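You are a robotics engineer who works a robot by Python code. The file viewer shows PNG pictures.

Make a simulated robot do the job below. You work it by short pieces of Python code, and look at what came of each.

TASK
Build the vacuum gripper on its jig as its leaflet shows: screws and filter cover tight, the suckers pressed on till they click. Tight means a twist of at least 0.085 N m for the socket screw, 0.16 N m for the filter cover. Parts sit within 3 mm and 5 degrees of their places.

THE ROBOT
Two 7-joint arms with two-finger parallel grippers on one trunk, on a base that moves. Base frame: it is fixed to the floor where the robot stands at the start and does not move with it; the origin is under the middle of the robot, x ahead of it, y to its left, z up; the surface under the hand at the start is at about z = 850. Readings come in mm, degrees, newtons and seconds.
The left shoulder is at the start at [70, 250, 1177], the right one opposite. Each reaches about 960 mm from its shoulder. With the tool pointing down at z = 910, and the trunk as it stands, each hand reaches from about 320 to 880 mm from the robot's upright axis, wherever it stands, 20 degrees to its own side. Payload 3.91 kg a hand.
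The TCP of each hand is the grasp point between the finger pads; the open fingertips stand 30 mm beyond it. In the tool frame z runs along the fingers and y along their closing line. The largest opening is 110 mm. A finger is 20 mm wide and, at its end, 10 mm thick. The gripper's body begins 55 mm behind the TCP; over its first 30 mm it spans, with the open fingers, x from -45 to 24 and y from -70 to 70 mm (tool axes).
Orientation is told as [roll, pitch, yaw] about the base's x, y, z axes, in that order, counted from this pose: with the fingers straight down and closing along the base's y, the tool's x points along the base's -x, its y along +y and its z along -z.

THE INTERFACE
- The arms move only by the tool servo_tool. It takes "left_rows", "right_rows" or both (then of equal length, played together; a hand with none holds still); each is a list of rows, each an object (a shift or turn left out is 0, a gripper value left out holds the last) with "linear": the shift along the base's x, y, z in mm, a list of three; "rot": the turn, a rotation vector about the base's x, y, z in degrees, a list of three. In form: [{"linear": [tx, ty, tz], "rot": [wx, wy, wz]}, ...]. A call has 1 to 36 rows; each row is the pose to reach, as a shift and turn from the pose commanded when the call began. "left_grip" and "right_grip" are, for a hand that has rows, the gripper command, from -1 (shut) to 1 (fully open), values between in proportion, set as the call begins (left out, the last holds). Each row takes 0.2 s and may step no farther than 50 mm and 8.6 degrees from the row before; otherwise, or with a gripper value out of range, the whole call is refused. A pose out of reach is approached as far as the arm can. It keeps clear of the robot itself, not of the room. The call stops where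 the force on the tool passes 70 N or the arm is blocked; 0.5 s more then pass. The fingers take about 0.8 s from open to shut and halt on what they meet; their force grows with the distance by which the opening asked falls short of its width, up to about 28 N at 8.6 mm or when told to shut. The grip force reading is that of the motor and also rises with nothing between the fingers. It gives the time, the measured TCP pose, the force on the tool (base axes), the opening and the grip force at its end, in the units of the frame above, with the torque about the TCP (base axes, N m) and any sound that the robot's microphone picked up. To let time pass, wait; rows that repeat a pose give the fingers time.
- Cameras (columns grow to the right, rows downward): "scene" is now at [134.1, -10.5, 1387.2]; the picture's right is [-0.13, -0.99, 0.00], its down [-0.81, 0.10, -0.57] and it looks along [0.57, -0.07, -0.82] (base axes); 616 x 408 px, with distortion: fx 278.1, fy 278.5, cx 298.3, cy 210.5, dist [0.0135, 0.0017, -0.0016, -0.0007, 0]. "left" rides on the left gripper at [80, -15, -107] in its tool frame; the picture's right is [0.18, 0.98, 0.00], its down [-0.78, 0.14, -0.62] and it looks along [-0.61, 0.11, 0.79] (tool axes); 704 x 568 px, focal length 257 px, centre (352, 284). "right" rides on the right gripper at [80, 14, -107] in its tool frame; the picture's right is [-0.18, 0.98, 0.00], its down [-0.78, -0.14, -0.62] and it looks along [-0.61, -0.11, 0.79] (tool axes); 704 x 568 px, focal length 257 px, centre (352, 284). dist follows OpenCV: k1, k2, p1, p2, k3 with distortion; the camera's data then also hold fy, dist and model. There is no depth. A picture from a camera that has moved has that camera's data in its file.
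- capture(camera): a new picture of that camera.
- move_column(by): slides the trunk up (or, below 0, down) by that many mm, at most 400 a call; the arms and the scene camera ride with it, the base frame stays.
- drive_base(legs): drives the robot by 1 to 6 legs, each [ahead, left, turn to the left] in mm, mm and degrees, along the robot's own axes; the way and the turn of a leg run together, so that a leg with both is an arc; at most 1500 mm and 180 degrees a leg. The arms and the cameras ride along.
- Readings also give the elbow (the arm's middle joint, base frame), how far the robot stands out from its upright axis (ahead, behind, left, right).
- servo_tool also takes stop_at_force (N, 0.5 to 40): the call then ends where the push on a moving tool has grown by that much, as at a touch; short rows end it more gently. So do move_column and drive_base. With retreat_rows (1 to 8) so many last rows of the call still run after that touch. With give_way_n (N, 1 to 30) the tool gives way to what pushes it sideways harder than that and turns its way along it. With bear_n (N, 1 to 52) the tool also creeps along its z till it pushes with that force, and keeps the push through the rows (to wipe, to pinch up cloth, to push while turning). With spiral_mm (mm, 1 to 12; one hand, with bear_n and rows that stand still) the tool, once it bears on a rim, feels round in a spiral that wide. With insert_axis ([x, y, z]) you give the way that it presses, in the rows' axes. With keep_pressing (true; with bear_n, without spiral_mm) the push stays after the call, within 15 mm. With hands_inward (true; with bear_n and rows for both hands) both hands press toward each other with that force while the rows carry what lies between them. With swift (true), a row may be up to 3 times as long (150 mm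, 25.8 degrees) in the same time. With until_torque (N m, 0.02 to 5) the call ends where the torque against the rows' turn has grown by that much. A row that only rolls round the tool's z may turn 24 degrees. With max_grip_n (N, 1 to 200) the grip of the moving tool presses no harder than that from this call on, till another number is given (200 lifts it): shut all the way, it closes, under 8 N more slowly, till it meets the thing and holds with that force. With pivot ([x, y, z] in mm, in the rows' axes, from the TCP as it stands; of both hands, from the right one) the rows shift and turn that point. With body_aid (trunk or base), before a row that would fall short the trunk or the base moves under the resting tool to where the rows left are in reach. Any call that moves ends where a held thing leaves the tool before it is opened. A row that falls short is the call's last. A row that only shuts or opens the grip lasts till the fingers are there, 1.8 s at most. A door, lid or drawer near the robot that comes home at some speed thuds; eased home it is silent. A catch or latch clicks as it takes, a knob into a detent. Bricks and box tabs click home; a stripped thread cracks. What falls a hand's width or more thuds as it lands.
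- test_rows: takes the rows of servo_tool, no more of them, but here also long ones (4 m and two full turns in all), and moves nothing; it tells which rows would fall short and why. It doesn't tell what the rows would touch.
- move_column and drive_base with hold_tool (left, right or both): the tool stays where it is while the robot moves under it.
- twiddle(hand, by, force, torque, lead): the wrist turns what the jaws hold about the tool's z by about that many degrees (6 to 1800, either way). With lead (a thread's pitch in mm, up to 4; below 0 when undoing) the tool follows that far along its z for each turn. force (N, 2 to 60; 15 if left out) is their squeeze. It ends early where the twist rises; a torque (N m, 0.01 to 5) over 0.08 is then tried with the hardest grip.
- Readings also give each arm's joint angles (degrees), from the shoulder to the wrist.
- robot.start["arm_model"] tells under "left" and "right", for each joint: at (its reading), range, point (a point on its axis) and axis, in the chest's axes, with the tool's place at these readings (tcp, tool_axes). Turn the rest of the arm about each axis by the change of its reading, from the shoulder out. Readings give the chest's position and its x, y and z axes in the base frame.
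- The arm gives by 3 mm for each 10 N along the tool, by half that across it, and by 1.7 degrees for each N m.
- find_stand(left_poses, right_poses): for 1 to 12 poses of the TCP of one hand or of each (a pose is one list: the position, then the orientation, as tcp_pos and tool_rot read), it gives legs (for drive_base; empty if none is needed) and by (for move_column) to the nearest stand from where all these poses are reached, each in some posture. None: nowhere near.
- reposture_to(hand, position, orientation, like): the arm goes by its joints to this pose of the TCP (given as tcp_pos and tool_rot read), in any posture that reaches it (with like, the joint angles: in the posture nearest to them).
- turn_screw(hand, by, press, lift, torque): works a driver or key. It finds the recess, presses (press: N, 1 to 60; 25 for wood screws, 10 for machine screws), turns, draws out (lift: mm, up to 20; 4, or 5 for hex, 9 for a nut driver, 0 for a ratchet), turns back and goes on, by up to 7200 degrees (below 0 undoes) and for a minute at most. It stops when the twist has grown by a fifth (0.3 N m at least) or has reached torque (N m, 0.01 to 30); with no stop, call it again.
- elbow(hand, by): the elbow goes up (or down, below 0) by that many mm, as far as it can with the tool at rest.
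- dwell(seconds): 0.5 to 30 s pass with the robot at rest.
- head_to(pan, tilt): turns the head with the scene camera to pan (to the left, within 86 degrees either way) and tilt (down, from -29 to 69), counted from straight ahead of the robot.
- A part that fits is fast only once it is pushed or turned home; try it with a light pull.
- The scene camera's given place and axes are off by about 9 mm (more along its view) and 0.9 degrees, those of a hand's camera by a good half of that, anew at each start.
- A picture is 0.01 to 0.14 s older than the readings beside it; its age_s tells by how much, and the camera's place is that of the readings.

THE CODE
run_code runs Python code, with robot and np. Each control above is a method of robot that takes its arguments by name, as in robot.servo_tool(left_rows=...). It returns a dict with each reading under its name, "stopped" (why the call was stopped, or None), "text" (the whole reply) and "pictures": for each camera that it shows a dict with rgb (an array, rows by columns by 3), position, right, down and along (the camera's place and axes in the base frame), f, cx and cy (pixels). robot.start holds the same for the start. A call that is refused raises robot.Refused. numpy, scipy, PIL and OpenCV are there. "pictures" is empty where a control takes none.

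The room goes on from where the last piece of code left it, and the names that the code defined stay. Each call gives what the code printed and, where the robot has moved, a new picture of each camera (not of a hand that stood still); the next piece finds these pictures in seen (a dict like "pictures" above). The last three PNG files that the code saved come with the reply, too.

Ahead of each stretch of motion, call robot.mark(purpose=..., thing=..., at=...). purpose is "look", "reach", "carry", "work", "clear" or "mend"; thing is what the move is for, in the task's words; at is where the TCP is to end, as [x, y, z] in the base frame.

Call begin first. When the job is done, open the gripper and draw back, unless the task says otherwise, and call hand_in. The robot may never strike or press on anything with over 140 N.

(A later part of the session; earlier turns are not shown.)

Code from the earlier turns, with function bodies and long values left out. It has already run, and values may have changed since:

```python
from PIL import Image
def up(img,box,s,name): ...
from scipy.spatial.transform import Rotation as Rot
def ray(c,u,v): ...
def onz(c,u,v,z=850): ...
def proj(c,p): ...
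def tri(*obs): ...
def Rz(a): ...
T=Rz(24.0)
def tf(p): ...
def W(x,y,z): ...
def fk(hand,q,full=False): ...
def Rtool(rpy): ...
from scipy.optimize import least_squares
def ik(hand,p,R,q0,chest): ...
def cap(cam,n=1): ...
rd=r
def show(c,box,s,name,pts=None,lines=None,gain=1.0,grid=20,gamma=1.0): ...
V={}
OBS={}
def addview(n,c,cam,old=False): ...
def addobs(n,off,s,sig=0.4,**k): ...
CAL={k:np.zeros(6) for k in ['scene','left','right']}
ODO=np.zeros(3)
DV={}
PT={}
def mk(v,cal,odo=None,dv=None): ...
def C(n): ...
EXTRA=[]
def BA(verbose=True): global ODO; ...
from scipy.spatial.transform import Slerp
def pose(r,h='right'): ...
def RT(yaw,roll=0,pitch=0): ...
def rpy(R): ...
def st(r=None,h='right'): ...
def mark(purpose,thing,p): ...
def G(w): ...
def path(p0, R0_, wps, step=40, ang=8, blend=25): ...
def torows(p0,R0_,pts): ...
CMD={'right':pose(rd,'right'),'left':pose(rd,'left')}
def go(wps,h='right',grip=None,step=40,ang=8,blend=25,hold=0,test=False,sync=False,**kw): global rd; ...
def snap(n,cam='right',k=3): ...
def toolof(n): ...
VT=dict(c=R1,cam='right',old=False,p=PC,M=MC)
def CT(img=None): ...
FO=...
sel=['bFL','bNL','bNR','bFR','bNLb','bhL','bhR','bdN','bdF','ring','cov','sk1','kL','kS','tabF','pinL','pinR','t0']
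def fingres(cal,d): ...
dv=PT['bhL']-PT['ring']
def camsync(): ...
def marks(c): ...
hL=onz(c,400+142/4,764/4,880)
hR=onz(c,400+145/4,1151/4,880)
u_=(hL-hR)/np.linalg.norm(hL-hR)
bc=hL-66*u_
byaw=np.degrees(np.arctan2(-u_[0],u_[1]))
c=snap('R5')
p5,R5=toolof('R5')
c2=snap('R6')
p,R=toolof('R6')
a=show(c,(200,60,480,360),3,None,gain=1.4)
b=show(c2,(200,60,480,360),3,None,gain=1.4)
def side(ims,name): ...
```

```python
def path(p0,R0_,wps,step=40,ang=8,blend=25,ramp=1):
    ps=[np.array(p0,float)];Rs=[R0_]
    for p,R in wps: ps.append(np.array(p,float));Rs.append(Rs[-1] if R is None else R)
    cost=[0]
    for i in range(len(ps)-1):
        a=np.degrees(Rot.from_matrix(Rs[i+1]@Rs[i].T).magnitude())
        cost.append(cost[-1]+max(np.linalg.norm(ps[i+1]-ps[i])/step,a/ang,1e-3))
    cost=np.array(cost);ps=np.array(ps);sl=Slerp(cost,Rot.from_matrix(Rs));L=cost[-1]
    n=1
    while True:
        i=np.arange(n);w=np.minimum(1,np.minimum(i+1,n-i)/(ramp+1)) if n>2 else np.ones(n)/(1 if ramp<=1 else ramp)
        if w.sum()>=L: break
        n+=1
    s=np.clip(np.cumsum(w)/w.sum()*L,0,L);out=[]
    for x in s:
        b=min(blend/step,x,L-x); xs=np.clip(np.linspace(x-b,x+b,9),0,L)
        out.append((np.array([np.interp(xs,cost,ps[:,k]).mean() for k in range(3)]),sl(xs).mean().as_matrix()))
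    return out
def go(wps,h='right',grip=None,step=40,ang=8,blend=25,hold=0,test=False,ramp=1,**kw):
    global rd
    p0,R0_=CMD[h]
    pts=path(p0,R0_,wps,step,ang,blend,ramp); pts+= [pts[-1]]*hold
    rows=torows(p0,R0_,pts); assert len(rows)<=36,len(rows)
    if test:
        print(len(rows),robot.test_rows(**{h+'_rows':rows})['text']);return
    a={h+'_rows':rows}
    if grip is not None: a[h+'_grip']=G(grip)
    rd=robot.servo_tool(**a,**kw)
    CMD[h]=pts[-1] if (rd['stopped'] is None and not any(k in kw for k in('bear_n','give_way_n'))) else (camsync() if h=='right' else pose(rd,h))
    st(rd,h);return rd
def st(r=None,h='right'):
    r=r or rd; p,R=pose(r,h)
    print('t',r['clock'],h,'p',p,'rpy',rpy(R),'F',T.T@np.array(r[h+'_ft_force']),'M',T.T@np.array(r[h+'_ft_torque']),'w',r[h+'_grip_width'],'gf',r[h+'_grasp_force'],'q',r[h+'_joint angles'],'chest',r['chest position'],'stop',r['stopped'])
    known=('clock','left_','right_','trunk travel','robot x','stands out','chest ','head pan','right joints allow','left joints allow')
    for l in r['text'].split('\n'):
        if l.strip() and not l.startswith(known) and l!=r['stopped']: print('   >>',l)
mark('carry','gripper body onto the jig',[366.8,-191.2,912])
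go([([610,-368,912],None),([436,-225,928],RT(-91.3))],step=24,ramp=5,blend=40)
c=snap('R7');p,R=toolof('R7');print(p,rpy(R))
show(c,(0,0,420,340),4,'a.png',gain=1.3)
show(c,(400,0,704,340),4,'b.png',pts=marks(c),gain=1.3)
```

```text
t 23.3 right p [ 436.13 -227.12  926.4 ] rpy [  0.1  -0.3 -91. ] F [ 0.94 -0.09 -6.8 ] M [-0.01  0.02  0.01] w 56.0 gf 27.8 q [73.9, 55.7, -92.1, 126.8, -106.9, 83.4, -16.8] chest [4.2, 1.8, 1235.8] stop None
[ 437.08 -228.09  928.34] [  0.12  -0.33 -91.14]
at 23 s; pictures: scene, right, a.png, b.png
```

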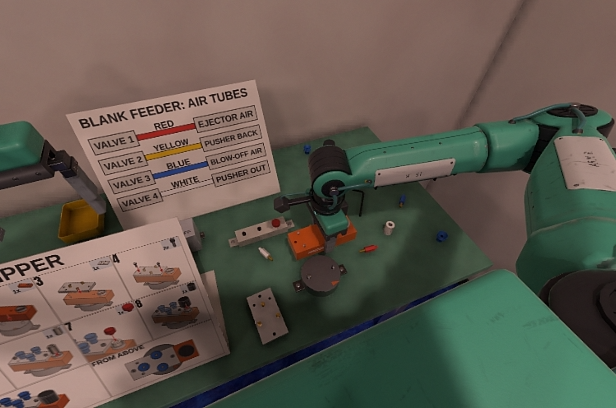

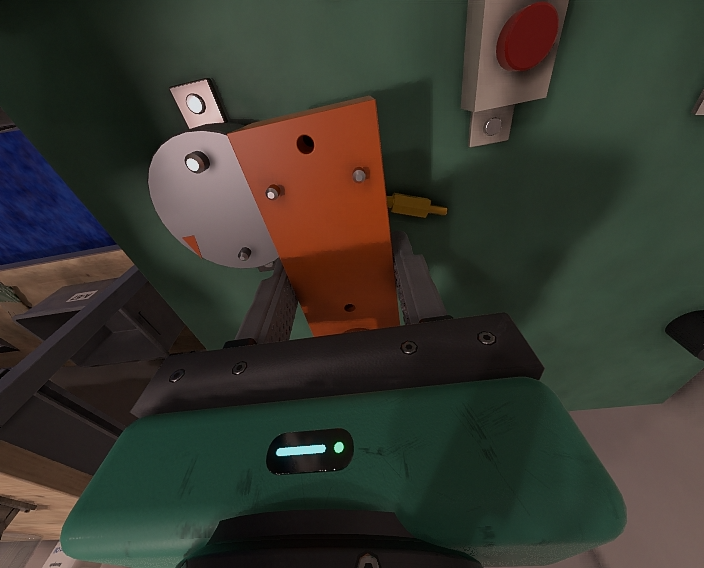

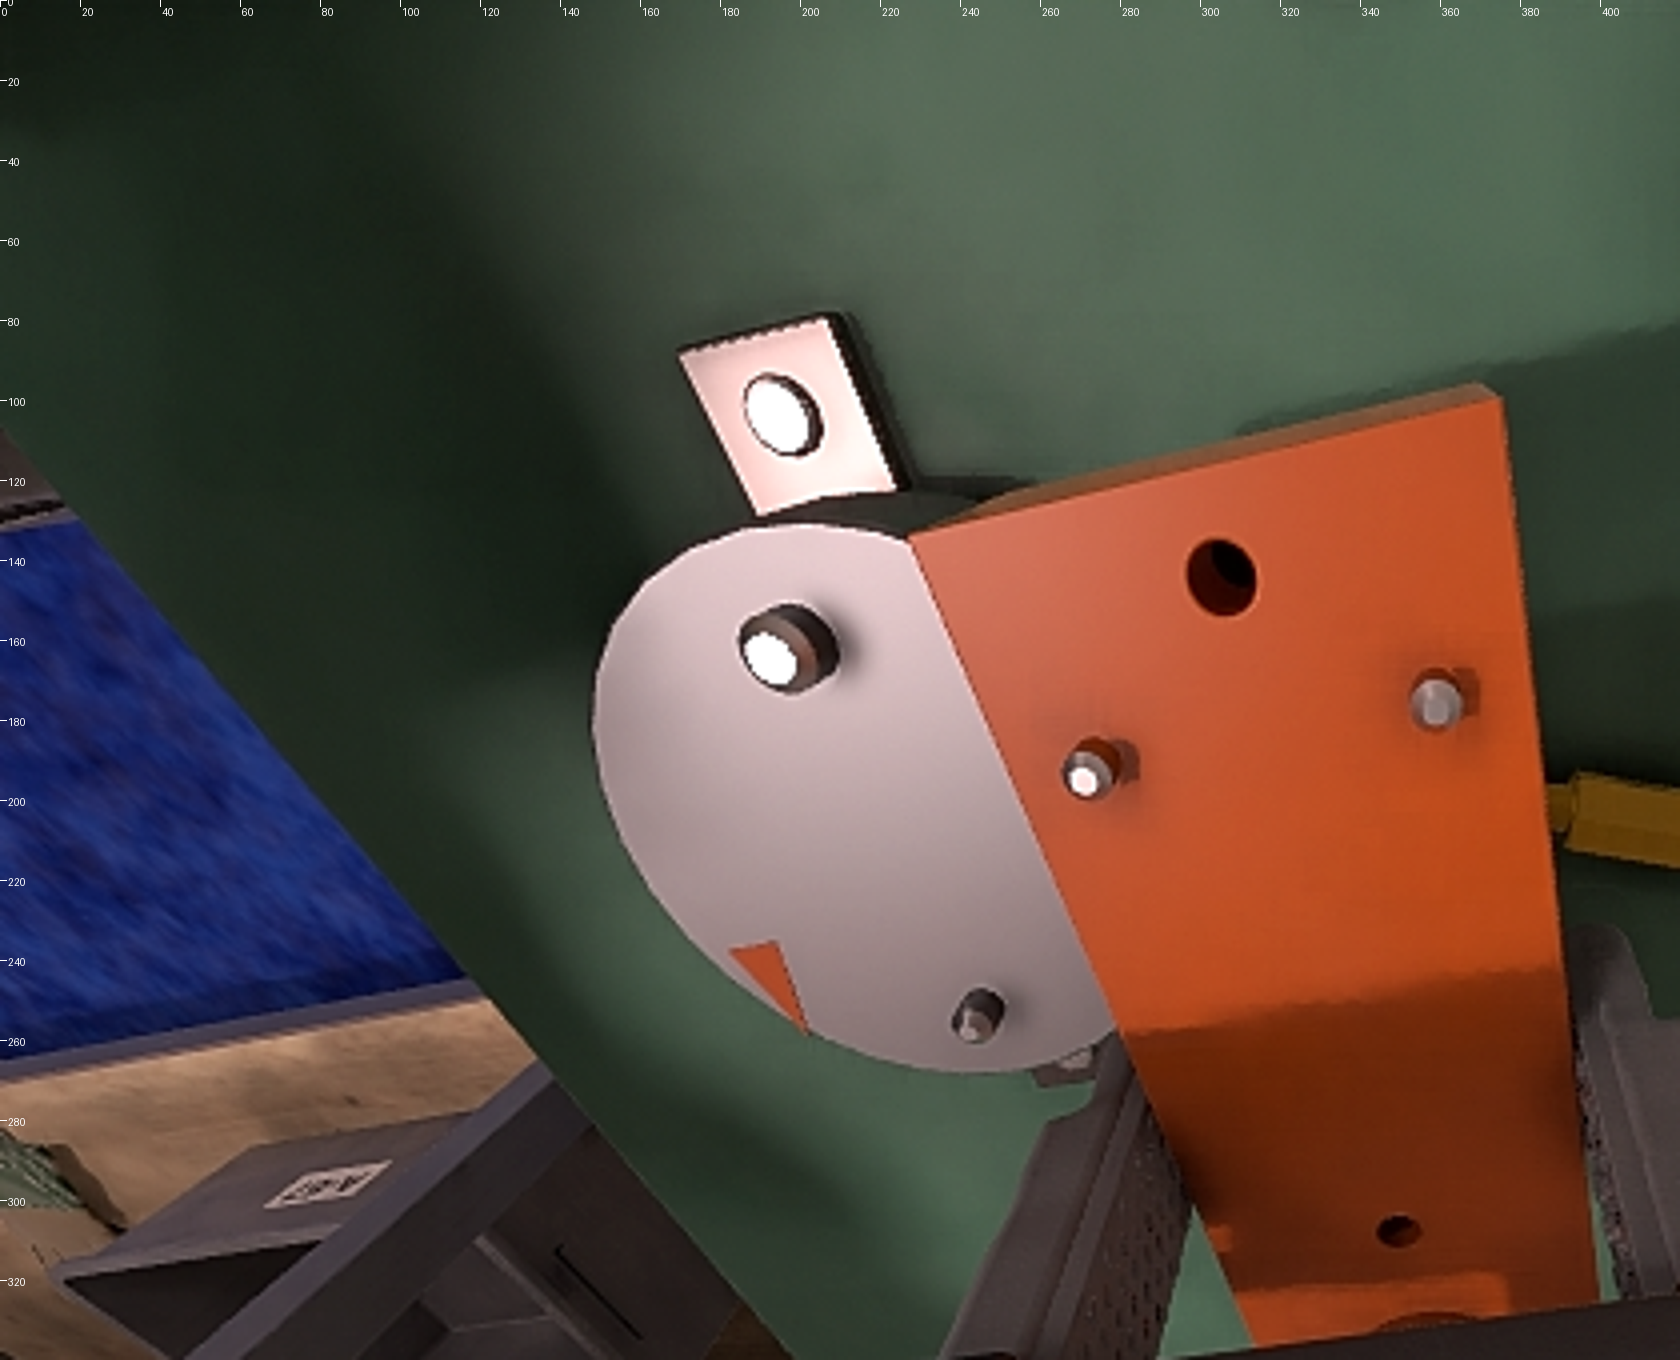

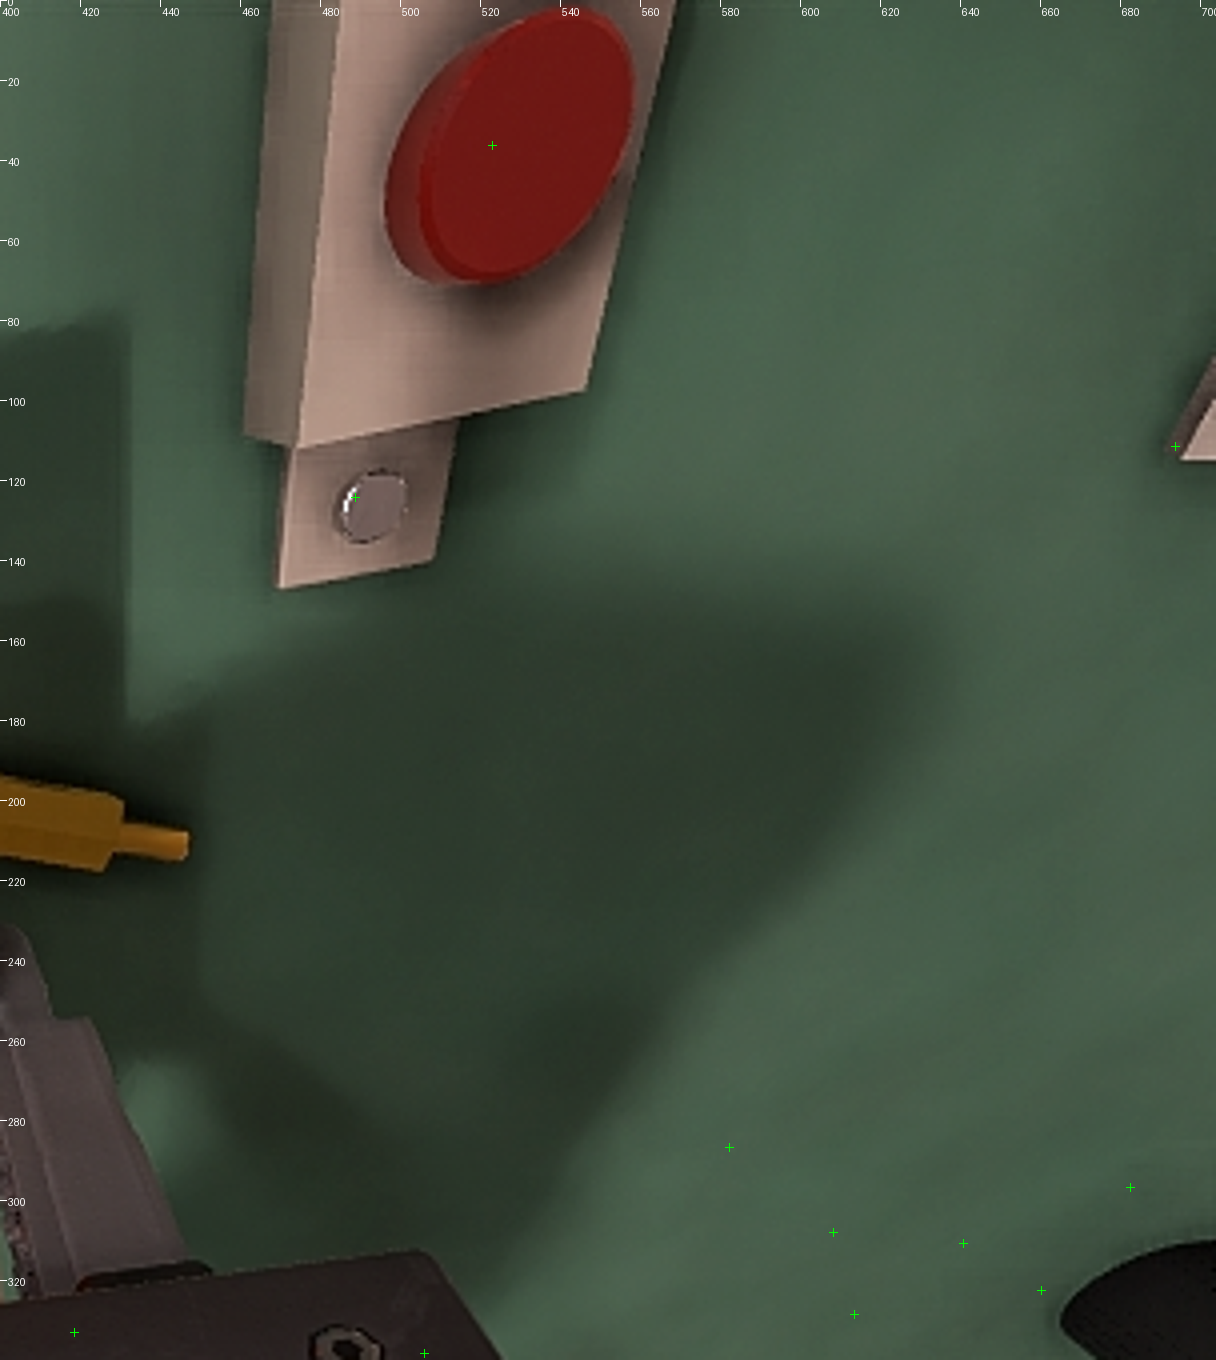

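```python
import inspect
addobs('R7',(0,0),4,sig=.3,pinL=(770,660),pinR=(969,1028),jtL=(778,415),t0=(809,1036),t1=(728,949),t2=(776,940))
addobs('R7',(400,0),4,htR=(378,507),sign=(1178,461))
addobs('R7',(400,0),4,sig=1.5,red=(530,150))
addobs('R3',(0,0),1,sig=.8,sk1=(611.5,73),kL=(48.5,239.5),kS=(211.3,254.7),tabF=(45,423))
addobs('R6',(0,0),1,sig=.8,sk1=(623.5,76),kL=(60.5,233.5),kS=(222.3,251),tabF=(52,420))
HS=np.array([.08,.08,.08,.8,.8,.8])
def BA(verbose=True,vv=None):
    global ODO
    from collections import Counter
    from scipy.sparse import lil_matrix
    cnt=Counter(a for n,a in OBS); names=[a for a in cnt if cnt[a]>=2]
    vs=sorted({n for n,a in OBS if a in names}); cams=['scene','left','right']
    for a in names:
        if a not in PT: PT[a]=tri(*[(C(n),o[0],o[1]) for (n,b),o in OBS.items() if b==a])[0]
    x0=np.r_[np.concatenate([CAL[k] for k in cams]),ODO,np.concatenate([DV.get(n,np.zeros(6)) for n in vs]),np.concatenate([PT[a] for a in names])]
    per={n:[(names.index(a),o) for (m,a),o in OBS.items() if m==n and a in names] for n in vs}
    idx={n:np.array([i for i,o in per[n]]) for n in vs}; uv={n:np.array([o for i,o in per[n]]) for n in vs}
    def un(x): return {k:x[6*i:6*i+6] for i,k in enumerate(cams)},x[18:21],x[21:21+6*len(vs)].reshape(-1,6),x[21+6*len(vs):].reshape(-1,3)
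    def f(x):
        cal,odo,dv,pt=un(x);res=[]
        for j,n in enumerate(vs):
            c=mk(V[n],cal[V[n]['cam']],odo,dv[j])
            res.append(((proj(c,pt[idx[n]])-uv[n][:,:2])/uv[n][:,2:]).ravel())
        for j,n in enumerate(vs):
            res.append(dv[j]/(np.array([.1,.1,.1,.7,.7,.7]) if V[n]['cam']=='scene' else HS))
        res+= [cal['scene']/np.array([.6,.6,.6,5,5,8]),cal['left']/np.array([.35,.35,.35,3,3,4.5]),cal['right']/np.array([.35,.35,.35,3,3,4.5]),odo/np.array([1.5,1.5,.15])]
        d=dict(zip(names,pt))
        for e in EXTRA: res.append(np.atleast_1d(e(cal,d)))
        return np.concatenate(res)
    s=least_squares(f,x0,loss='soft_l1',f_scale=1.5,max_nfev=40)
    cal,ODO,dv,pt=un(s.x);CAL.update(cal);DV.update(zip(vs,dv));PT.update(zip(names,pt))
    sd=np.sqrt(np.diag(np.linalg.pinv(s.jac.T@s.jac)));sc,so,sv,sp=un(sd)
    for k in cams: print(k,CAL[k],'+-',sc[k])
    for n in vs:
        if vv is not None and n not in vv: continue
        e=proj(C(n),pt[idx[n]])-uv[n][:,:2]; w=np.argmax(np.linalg.norm(e,axis=1))
        print(n,'rms %.2f'%np.sqrt((e**2).mean()),'worst',names[idx[n][w]],e[w],DV[n])
    for a,s_ in zip(names,sp):
        if verbose is True or (verbose and a in verbose): print(a,PT[a],s_)
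BA()
def tooltrue(n):
    p,R=toolof(n);d=DV.get(n,np.zeros(6));Q=Rot.from_rotvec(np.radians(d[:3])).as_matrix()
    return V[n]['p']+d[3:]+Q@(p-V[n]['p']),Q@R
def pnp(c,model,uv,x0,sig=None):
    model=np.array(model,float);uv=np.array(uv,float);x0=np.array(x0,float)
    sig=np.array(sig if sig is not None else [50]*6,float)
    def f(x): return np.r_[(proj(c,model@Rot.from_euler('xyz',x[3:],degrees=True).as_matrix().T+x[:3])-uv).ravel()/0.3,(x-x0)/sig]
    s=least_squares(f,x0);print('pnp',s.x,'rms %.2f'%(0.3*np.sqrt((s.fun[:-6]**2).mean())),'sd',np.sqrt(np.diag(np.linalg.inv(s.jac.T@s.jac))));return s.x
c=C('R7');p7,R7_=tooltrue('R7');print('tool',p7,rpy(R7_))
BM=dict(NL=(-28,75,0),FL=(28,75,0),hL=(0,66,0),hR=(0,-20.6,0),dN=(-18.2,52,4.3),dF=(18.2,52,4.3),FLb=(28,75,-30))
uv=np.array([(908,537),(1501,398),(1222,578),(1399,1231),(1083,781),(1437,708),(1483,381)])/4
xb=pnp(c,list(BM.values()),uv,[436,-225,926,0,0,-1])
print('body in tool',R7_.T@(xb[:3]-p7))
rim=np.array([(800,523),(700,547),(645,582),(606,640),(592,720),(607,810),(650,890),(720,970),(810,1035),(900,1065),(970,1072),(1050,1062),(1110,1032),(880,530)])/4
def circ(c,uv,z):
    q=np.array([onz(c,u,v,z)[:2] for u,v in uv]);s=least_squares(lambda x:np.linalg.norm(q-x[:2],axis=1)-x[2],np.r_[q.mean(0),5]);return s.x,s.fun.std()
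print(circ(c,rim,PT['t1'][2]))
```

```text
scene [ 0.56  0.21  0.93  8.49 -5.46 -6.1 ] +- [0.14 0.12 0.12 1.42 1.59 1.32]
left [-0.53  0.4  -0.01 -1.56  1.45  3.42] +- [0.22 0.19 0.16 1.58 1.63 1.61]
right [-0.16 -0.18  0.49  5.04 -2.66 -1.67] +- [0.11 0.12 0.11 0.41 0.42 0.86]
L0 rms 0.36 worst rtip [-1.2  -0.04] [ 0.01 -0.02  0.01  0.11 -0.13 -0.02]
R0 rms 0.28 worst sign [-0.63 -0.79] [ 0.01  0.01  0.01 -0.03  0.14  0.14]
R1 rms 0.22 worst sign [-0.8 -0.1] [-0.05 -0.01 -0.09  0.19 -0.89 -0.37]
R2 rms 0.16 worst fil [-0.37  0.35] [-0.   -0.02 -0.02  0.44  0.44  0.62]
R3 rms 0.33 worst tabF [0.72 0.04] [ 0.01  0.01  0.   -1.03 -0.04 -0.02]
R4 rms 0.20 worst fil [0.09 0.42] [-0.03 -0.    0.04  0.13 -0.51  0.05]
R6 rms 1.13 worst tabF [-2.89 -1.23] [ 0.01 -0.02 -0.07  0.59  0.34  0.08]
R7 rms 0.92 worst red [-3.53  0.75] [ 0.01  0.02  0.08 -0.51  0.85 -0.62]
S0 rms 0.24 worst tabF [ 0.81 -0.23] [-0.03  0.02  0.   -0.01 -0.06  0.42]
S1 rms 0.29 worst fil [-0.87  0.11] [ 0.04  0.01 -0.02 -0.03  0.03 -0.22]
S2 rms 0.40 worst htL [ 0.52 -0.9 ] [ 0.02  0.02 -0.   -0.04 -0.01 -0.05]
S3 rms 0.21 worst pinL [ 0.27 -0.98] [-0.03 -0.01 -0.   -0.   -0.12 -0.04]
pinL [ 368.24 -162.33  886.92] [0.64 0.68 1.07]
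pinR [ 366.75 -222.03  885.78] [0.58 0.67 1.02]
jtL [ 368.81 -137.08  855.37] [0.66 0.69 1.13]
jtR [ 366.15 -247.13  855.51] [0.63 0.72 1.55]
t0 [ 334.17 -220.11  880.6 ] [0.6  0.71 1.06]
t1 [ 330.15 -202.69  879.46] [0.61 0.7  1.02]
t2 [ 339.05 -202.95  879.38] [0.6  0.69 1.01]
red [ 538.2  -146.85  878.61] [0.78 0.68 1.26]
scr2 [ 539.52 -102.14  875.43] [0.8  0.72 1.23]
scr1 [540.51 -62.4  875.65] [0.85 0.76 1.25]
htL [540.63 -30.4  854.31] [1.   0.82 1.67]
htR [ 537.91 -183.94  855.23] [0.77 0.65 1.3 ]
pA [363.92 -31.67 858.28] [0.78 0.81 1.36]
pB [378.33 -48.99 857.94] [0.76 0.79 1.37]
pC [364.92 -67.54 858.08] [0.74 0.78 1.34]
pFR [388.31 -76.31 857.14] [0.74 0.78 1.44]
pFL [386.64 -20.9  858.14] [0.82 0.84 1.55]
fil [ 415.46 -409.64  882.22] [0.57 0.67 0.98]
kL [ 486.72 -369.29  851.97] [0.55 0.61 0.94]
kS [ 580.42 -399.1   851.66] [0.58 0.68 1.05]
bFL [ 695.23 -337.32  879.48] [0.65 0.7  1.66]
bNR [ 639.08 -486.67  880.7 ] [0.68 1.1  1.44]
bNLb [ 638.43 -337.36  851.73] [2.29 1.37 3.29]
bhL [ 667.35 -345.91  880.73] [0.59 0.68 1.3 ]
bhR [ 666.86 -432.3   881.3 ] [0.63 0.84 1.22]
bdN [ 648.89 -360.01  884.98] [0.58 0.7  1.29]
bdF [ 685.18 -360.11  884.87] [0.62 0.74 1.49]
ring [ 667.07 -464.97  889.51] [0.66 0.9  1.23]
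cov [ 765.28 -413.46  883.02] [1.2  1.16 1.74]
sk3 [ 343.38 -517.42  867.95] [0.74 1.16 1.8 ]
tabB [ 837.19 -608.82  845.97] [6.81 5.35 6.54]
rtip [ 391.05 -308.84  856.88] [0.57 0.67 1.  ]
sk1 [ 786.98 -345.9   865.97] [1.34 0.81 1.87]
sign [ 655.28 -202.79  853.37] [1.28 0.81 1.52]
pD [292.18 -52.05 857.29] [3.05 0.94 9.61]
pNL [281.11 -25.73 863.16] [ 3.98  1.26 13.66]
pNR [283.51 -80.15 859.9 ] [ 4.44  1.13 15.22]
sk2 [ 655.92 -564.71  867.51] [3.46 2.28 3.7 ]
tabF [ 238.5  -591.64  847.17] [0.92 1.12 1.36]
bNL [ 639.45 -336.82  880.65] [0.59 0.65 1.37]
bFR [ 695.03 -486.88  880.5 ] [0.75 1.27 1.6 ]
tool [ 436.64 -227.25  927.7 ] [  0.1   -0.32 -91.06]
pnp [ 436.23 -226.35  925.19   -0.2    -0.75   -0.84] rms 0.47 sd [0.09 0.05 0.2  0.15 0.25 0.09]
body in tool [ 0.9  -0.43  2.51]
(array([ 367.98, -191.91,   43.67]), np.float64(0.2853492883681274))
at 23 s; pictures: none, as the robot has not moved
```

```python
for k in [('R7','red'),('R6','tabF'),('R3','tabF'),('R4','rtip')]: del OBS[k]
JC=np.array([367.6,-192.1]);JY=-1.41
CMD['right']=(p7,R7_)
go([([JC[0]+12,JC[1]-7,927],None),([JC[0],JC[1]-0.9,922.5],RT(-90+JY-0.1))],step=18,ramp=3)
c=snap('R8');p,R=toolof('R8');print(p,rpy(R))
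def ring3(cx,cy,z,r,n=48): a=np.linspace(0,2*np.pi,n+1);return np.c_[cx+r*np.cos(a),cy+r*np.sin(a),np.full(n+1,z)]
show(c,(180,60,500,360),4,'a.png',gain=1.4,lines=[proj(c,ring3(*JC,879.5,44))])
show(c,(180,60,500,360),4,'b.png',gain=1.4)
```

```text
t 25.3 right p [ 366.8  -193.52  922.6 ] rpy [ -0.3   0.3 -91.4] F [-0.19  0.3  -8.1 ] M [-0.04 -0.01  0.  ] w 56.0 gf 27.6 q [70.4, 53.2, -93.3, 136.5, -111.9, 85.4, -4.1] chest [4.0, 1.8, 1235.8] stop None
[ 368.68 -192.15  921.71] [ -0.18   0.31 -91.44]
at 25 s; pictures: scene, right, a.png, b.png
```

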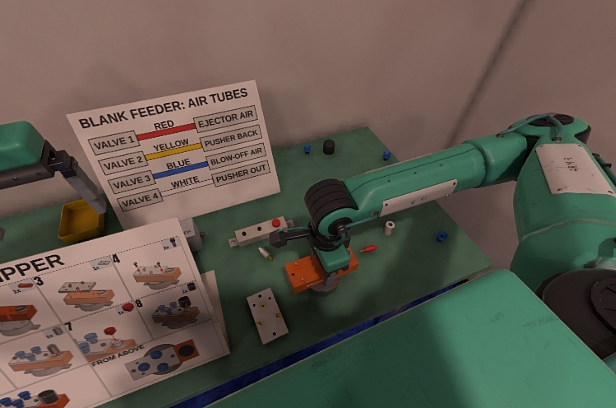

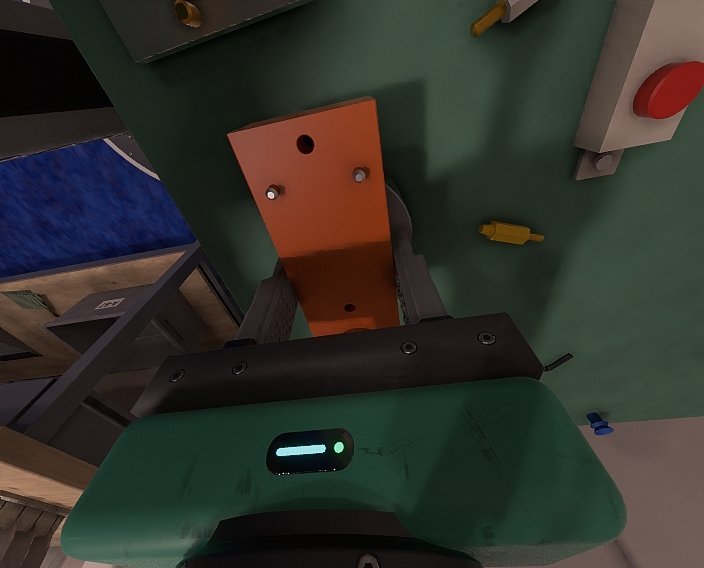

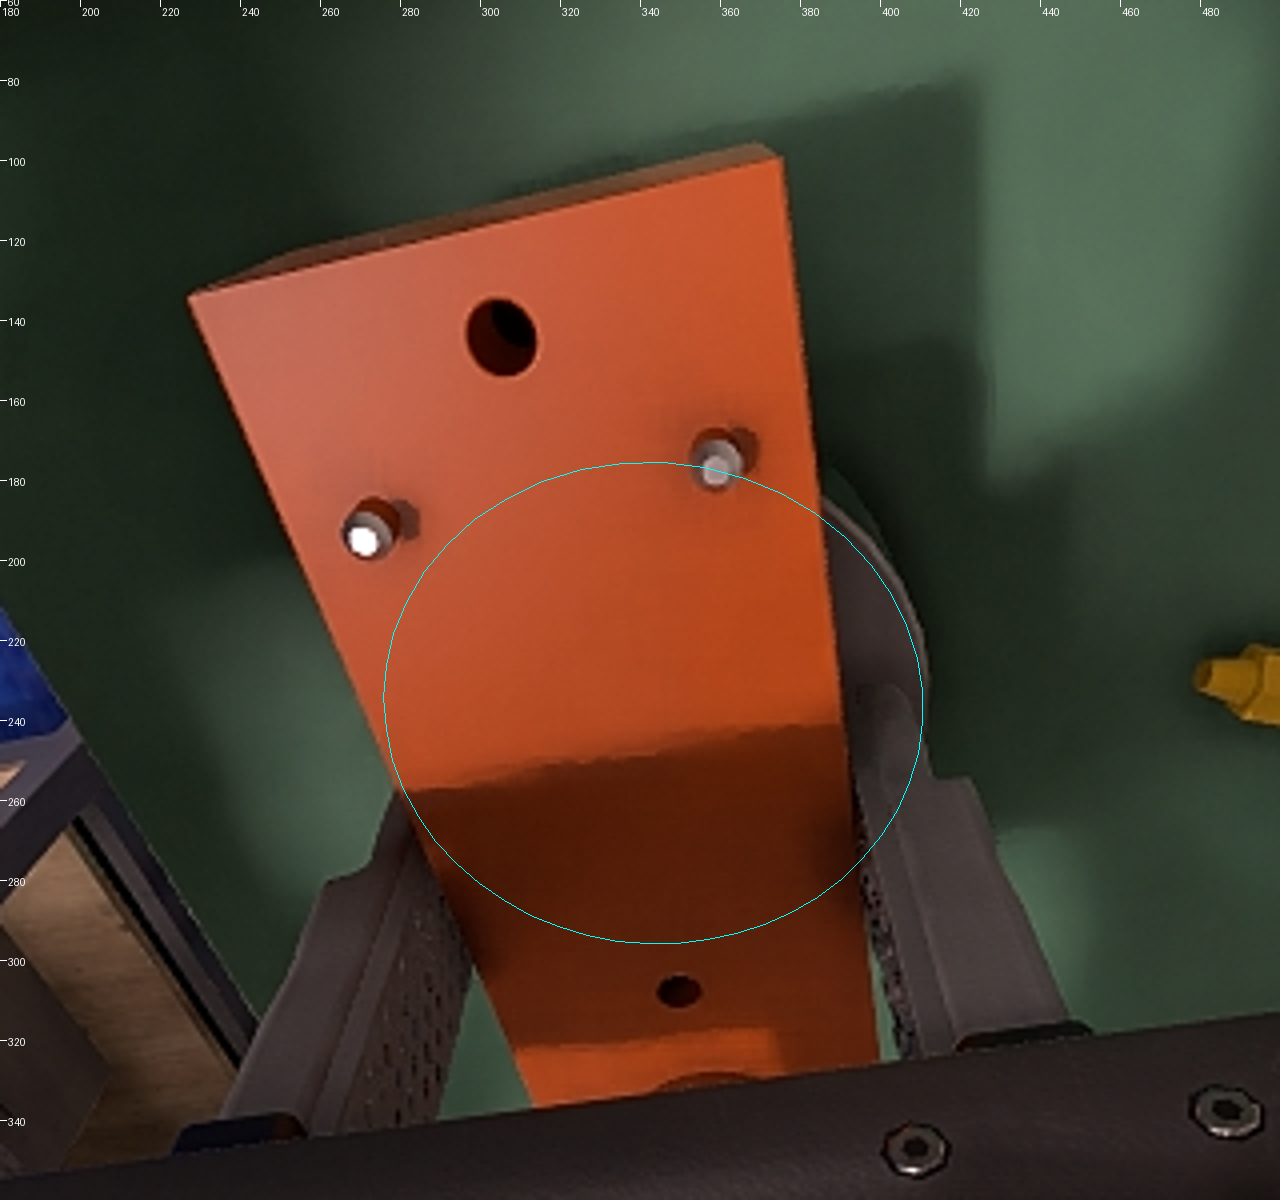

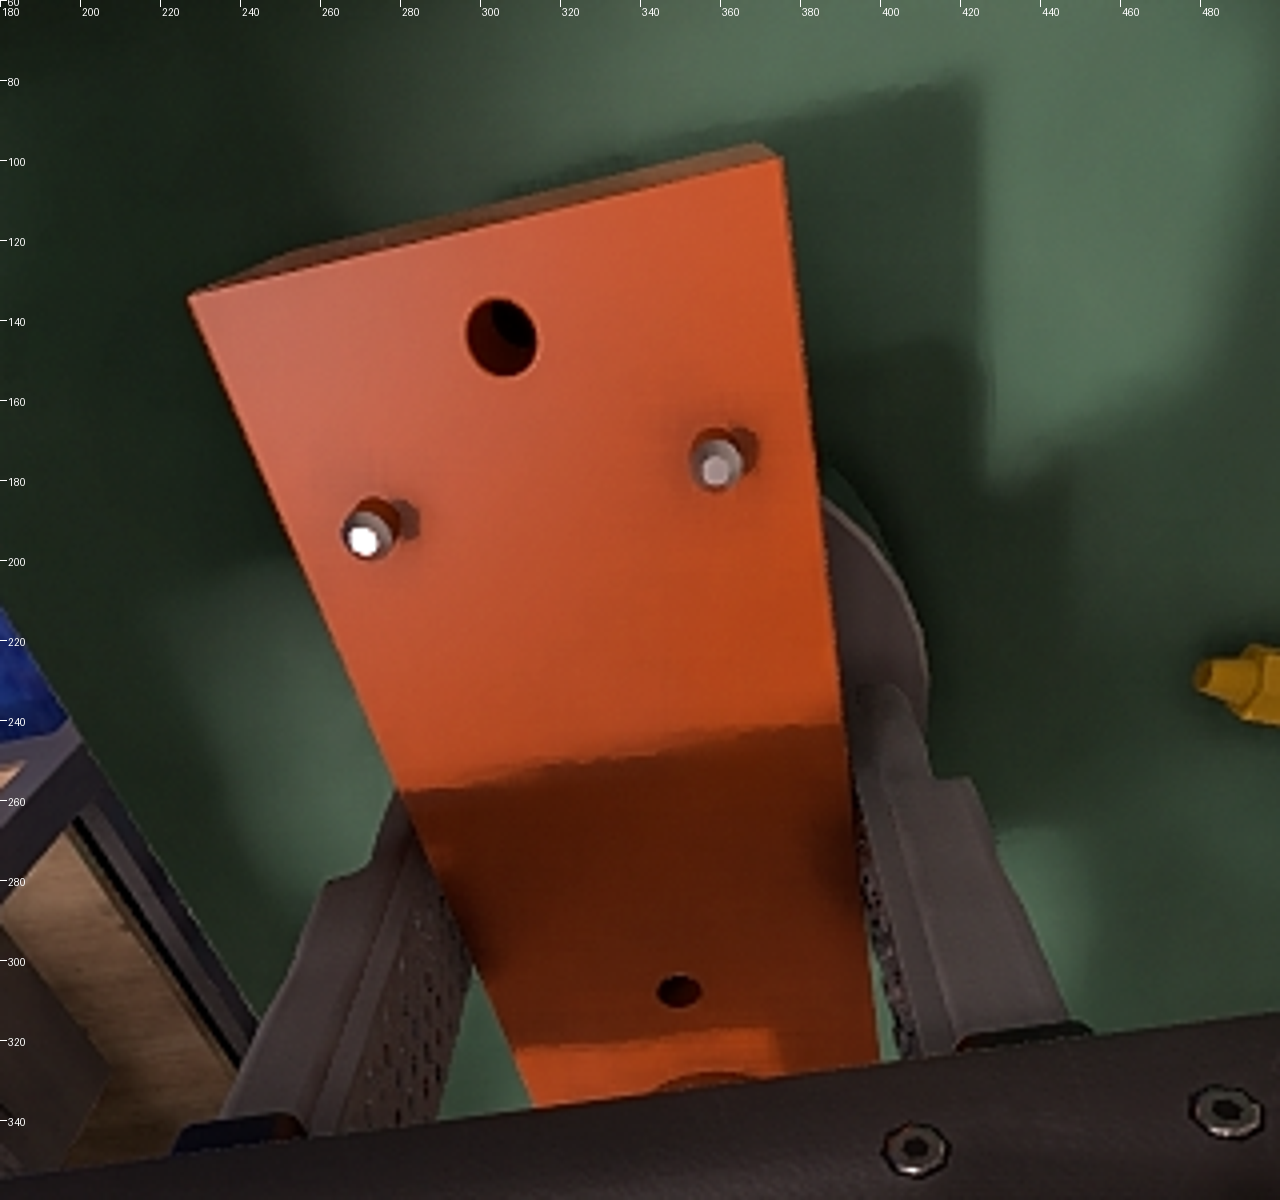

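```python
go([([JC[0],JC[1]-0.9,908.5],None)],step=2.5,blend=0,hold=2,stop_at_force=11)
c=snap('R9');p,R=toolof('R9');print(p,rpy(R))
show(c,(180,60,500,360),4,'a.png',gain=1.4,lines=[proj(c,ring3(*JC,879.5,44))])
s=snap('S5','scene',4)
show(s,(260,210,380,320),9,'c.png',gain=1.5)
```

```text
t 27.4 right p [ 368.23 -194.49  910.3 ] rpy [ -0.2   0.  -91.7] F [ 0.22 -0.97 -5.9 ] M [-0.02 -0.06 -0.02] w 56.0 gf 27.6 q [70.2, 52.9, -95.0, 135.8, -113.4, 84.3, -3.9] chest [4.0, 1.7, 1235.9] stop stopped in row 8 (right hand): the force on the tool changed by as much as was asked; the commanded pose now lies on the row's line, as far along as the tool got
[ 368.5  -192.65  913.16] [ -0.02   0.04 -91.6 ]
at 27 s; pictures: scene, right, a.png, c.png
```

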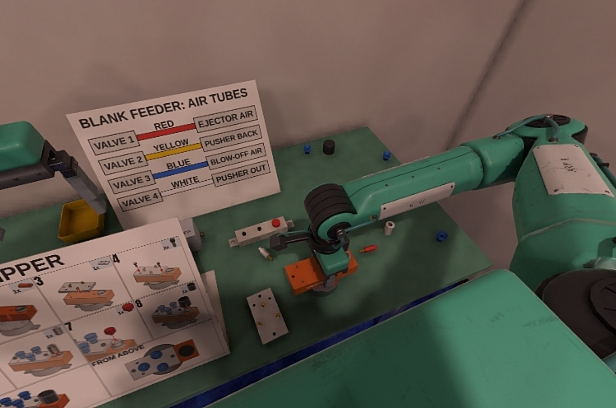

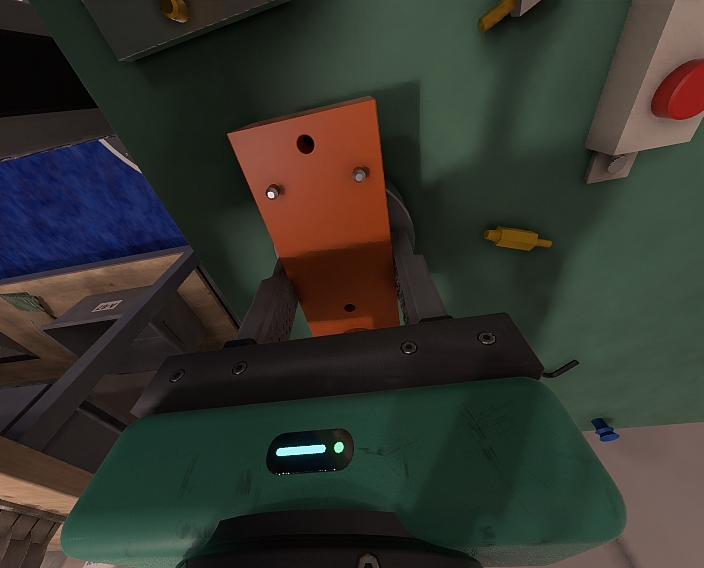

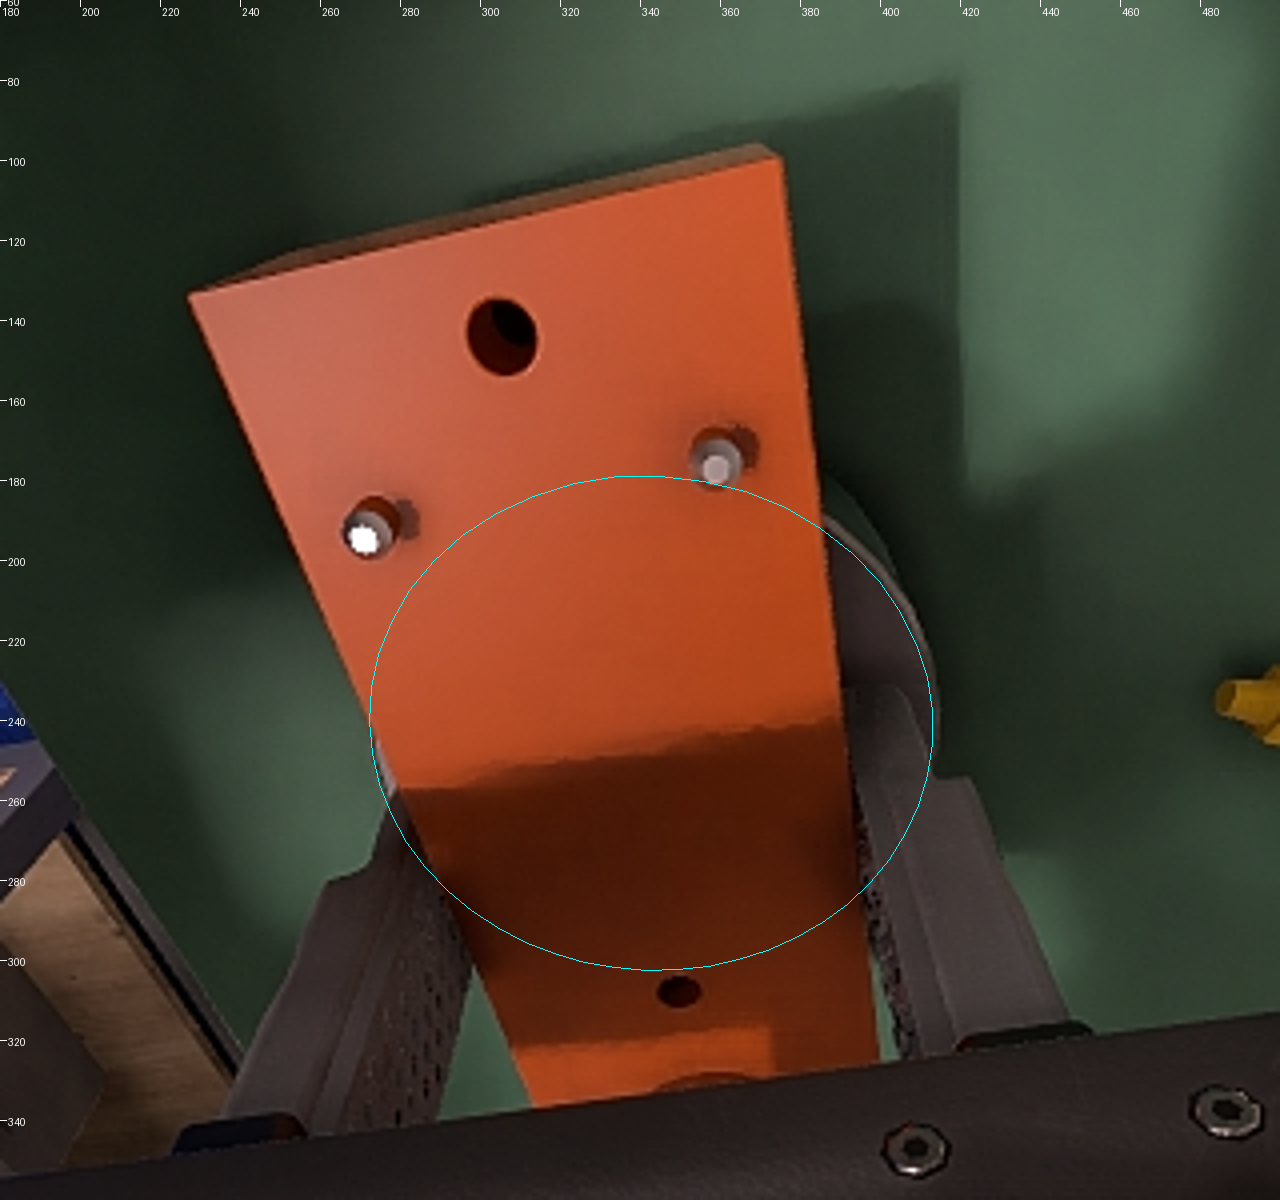

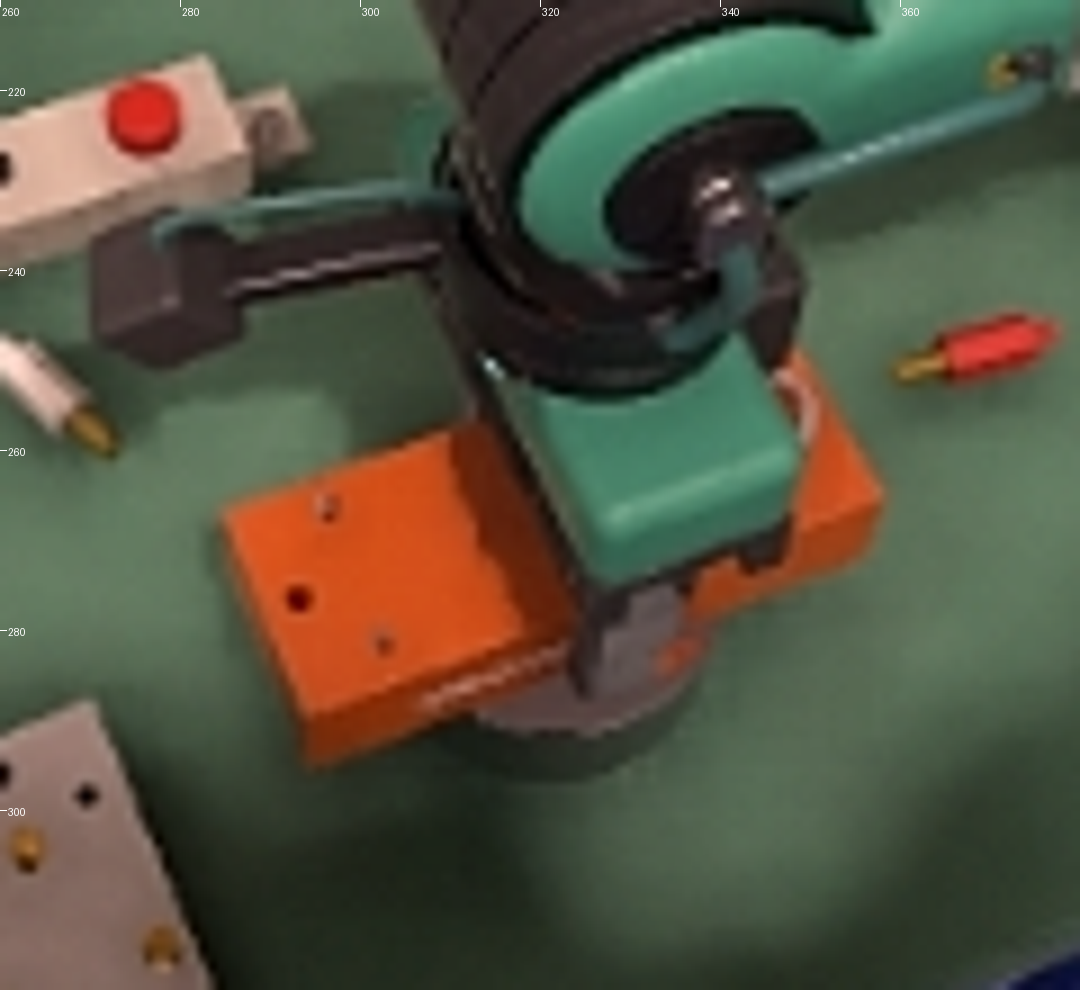

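```python
print('leaflet TR',tri((C('S0'),94,198),(C('L0'),467,107),(C('S1'),376,134),(C('S2'),487,217),(C('S3'),177,218)))
print('leaflet BR',onz(C('S3'),229,353,851),onz(C('R1'),542,114.8,852))
CMD['right']=(np.array([JC[0],JC[1]-0.9,912.]),RT(-90+JY-0.1))
mark('work','gripper body pressed home on the jig',[JC[0],JC[1]-0.9,911])
go([([JC[0],JC[1]-0.9,907],None)],step=2.5,blend=0,hold=2)
c=snap('R10');p,R=toolof('R10');print(p,rpy(R))
side([show(C('R9'),(200,60,480,360),3,None,gain=1.4),show(c,(200,60,480,360),3,None,gain=1.4)],'b.png')
mark('clear','gripper body',[JC[0],JC[1],960])
go([([JC[0],JC[1]-0.9,911],None)],grip=78,hold=1)
mark('reach','sucker plate',[335.3,-50.5,883])
tgt=[([JC[0],JC[1],958],None),([338,-72,958],RT(-170)),([335.3,-52,935],RT(-178))]
go(tgt,test=True)
```

```text
leaflet TR (array([ 441.95,   33.52, 1114.21]), [0.7, 0.3, 1.1, 1.2, 0.8])
leaflet BR [295.83  42.42 851.  ] [484.56  31.05 852.  ]
t 28.3 right p [ 368.23 -194.49  910.2 ] rpy [ -0.1   0.1 -91.7] F [ 0.36 -1.15  7.2 ] M [-0.07 -0.16 -0.14] w 56.0 gf 27.7 q [70.1, 52.9, -94.9, 135.7, -113.5, 84.2, -4.1] chest [2.6, 1.3, 1236.9] stop None
[ 368.56 -192.66  913.08] [  0.     0.08 -91.57]
t 29.1 right p [ 367.73 -193.39  910.6 ] rpy [ -0.2   0.1 -91.6] F [ 0.63 -0.06  0.4 ] M [-0.04  0.02 -0.04] w 78.1 gf 0.0 q [70.0, 53.0, -94.9, 135.7, -113.6, 84.1, -4.1] chest [3.0, 1.7, 1236.7] stop None
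13 every row is in reach
at 29 s; pictures: scene, right, b.png
```

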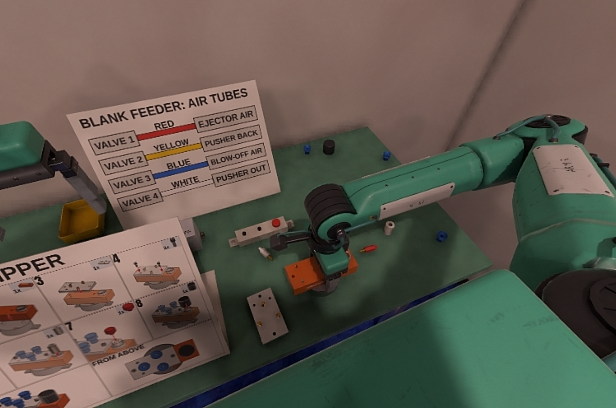

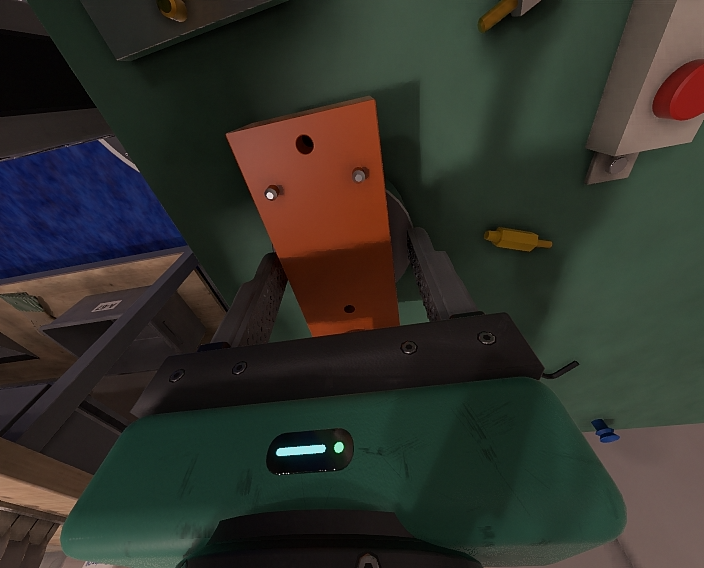

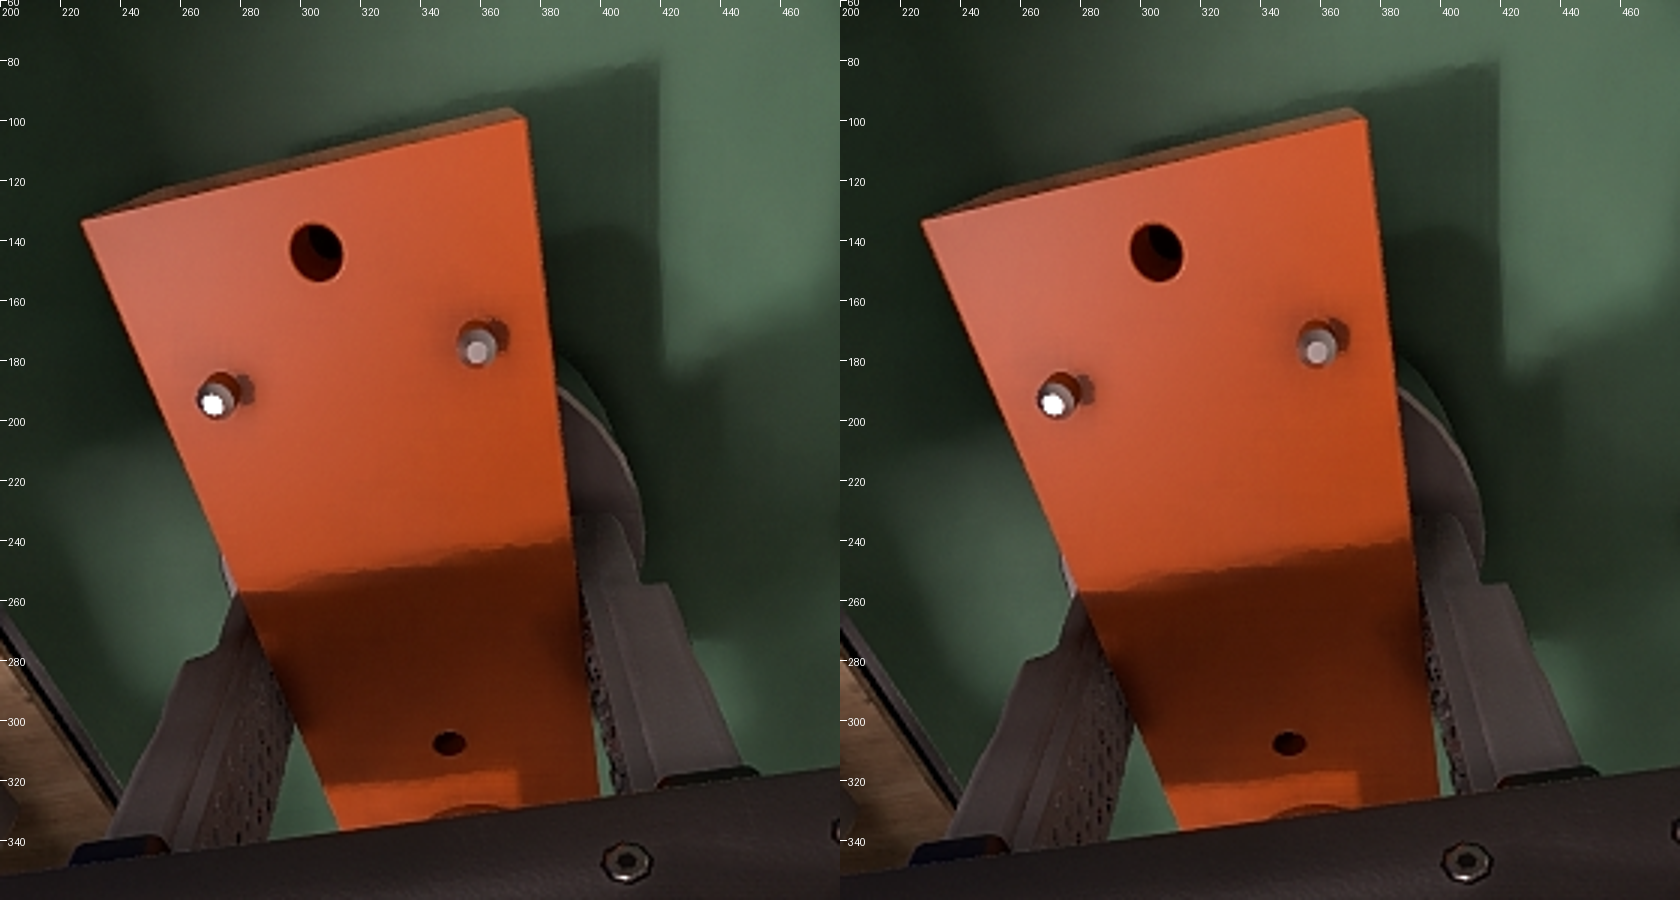

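```python
ct=CT();hw=[]
for u,v in [(61,540),(627,510),(140,420),(545,385)]:
    o,d=ray(ct,u,v);q=o+d*(20-o[0])/d[0];print(q);hw.append(abs(q[1]))
if max(hw)<78:
    go(tgt,blend=18,ang=8.3)
    c=snap('R11');p,R=toolof('R11');print(p,rpy(R))
    show(c,(230,60,480,340),5,'a.png',gain=1.4)
    show(c,(0,0,704,400),2,'b.png',pts=marks(c),gain=1.3)
```

```text
[ 20.   -53.32 -97.89]
[ 20.    53.76 -97.14]
[ 20.   -52.32 -73.89]
[ 20.    53.48 -75.14]
t 32.2 right p [335.03 -51.96 934.3 ] rpy [   0.    -0.1 -178. ] F [ 0.16 -0.62  0.3 ] M [0.04 0.01 0.  ] w 78.1 gf 0.1 q [64.0, 26.9, -87.2, 132.9, -113.5, 98.7, 101.4] chest [3.2, 2.5, 1237.0] stop None
[334.51 -50.84 935.71] [  -0.11   -0.06 -178.07]
at 32 s; pictures: scene, right, a.png, b.png
```

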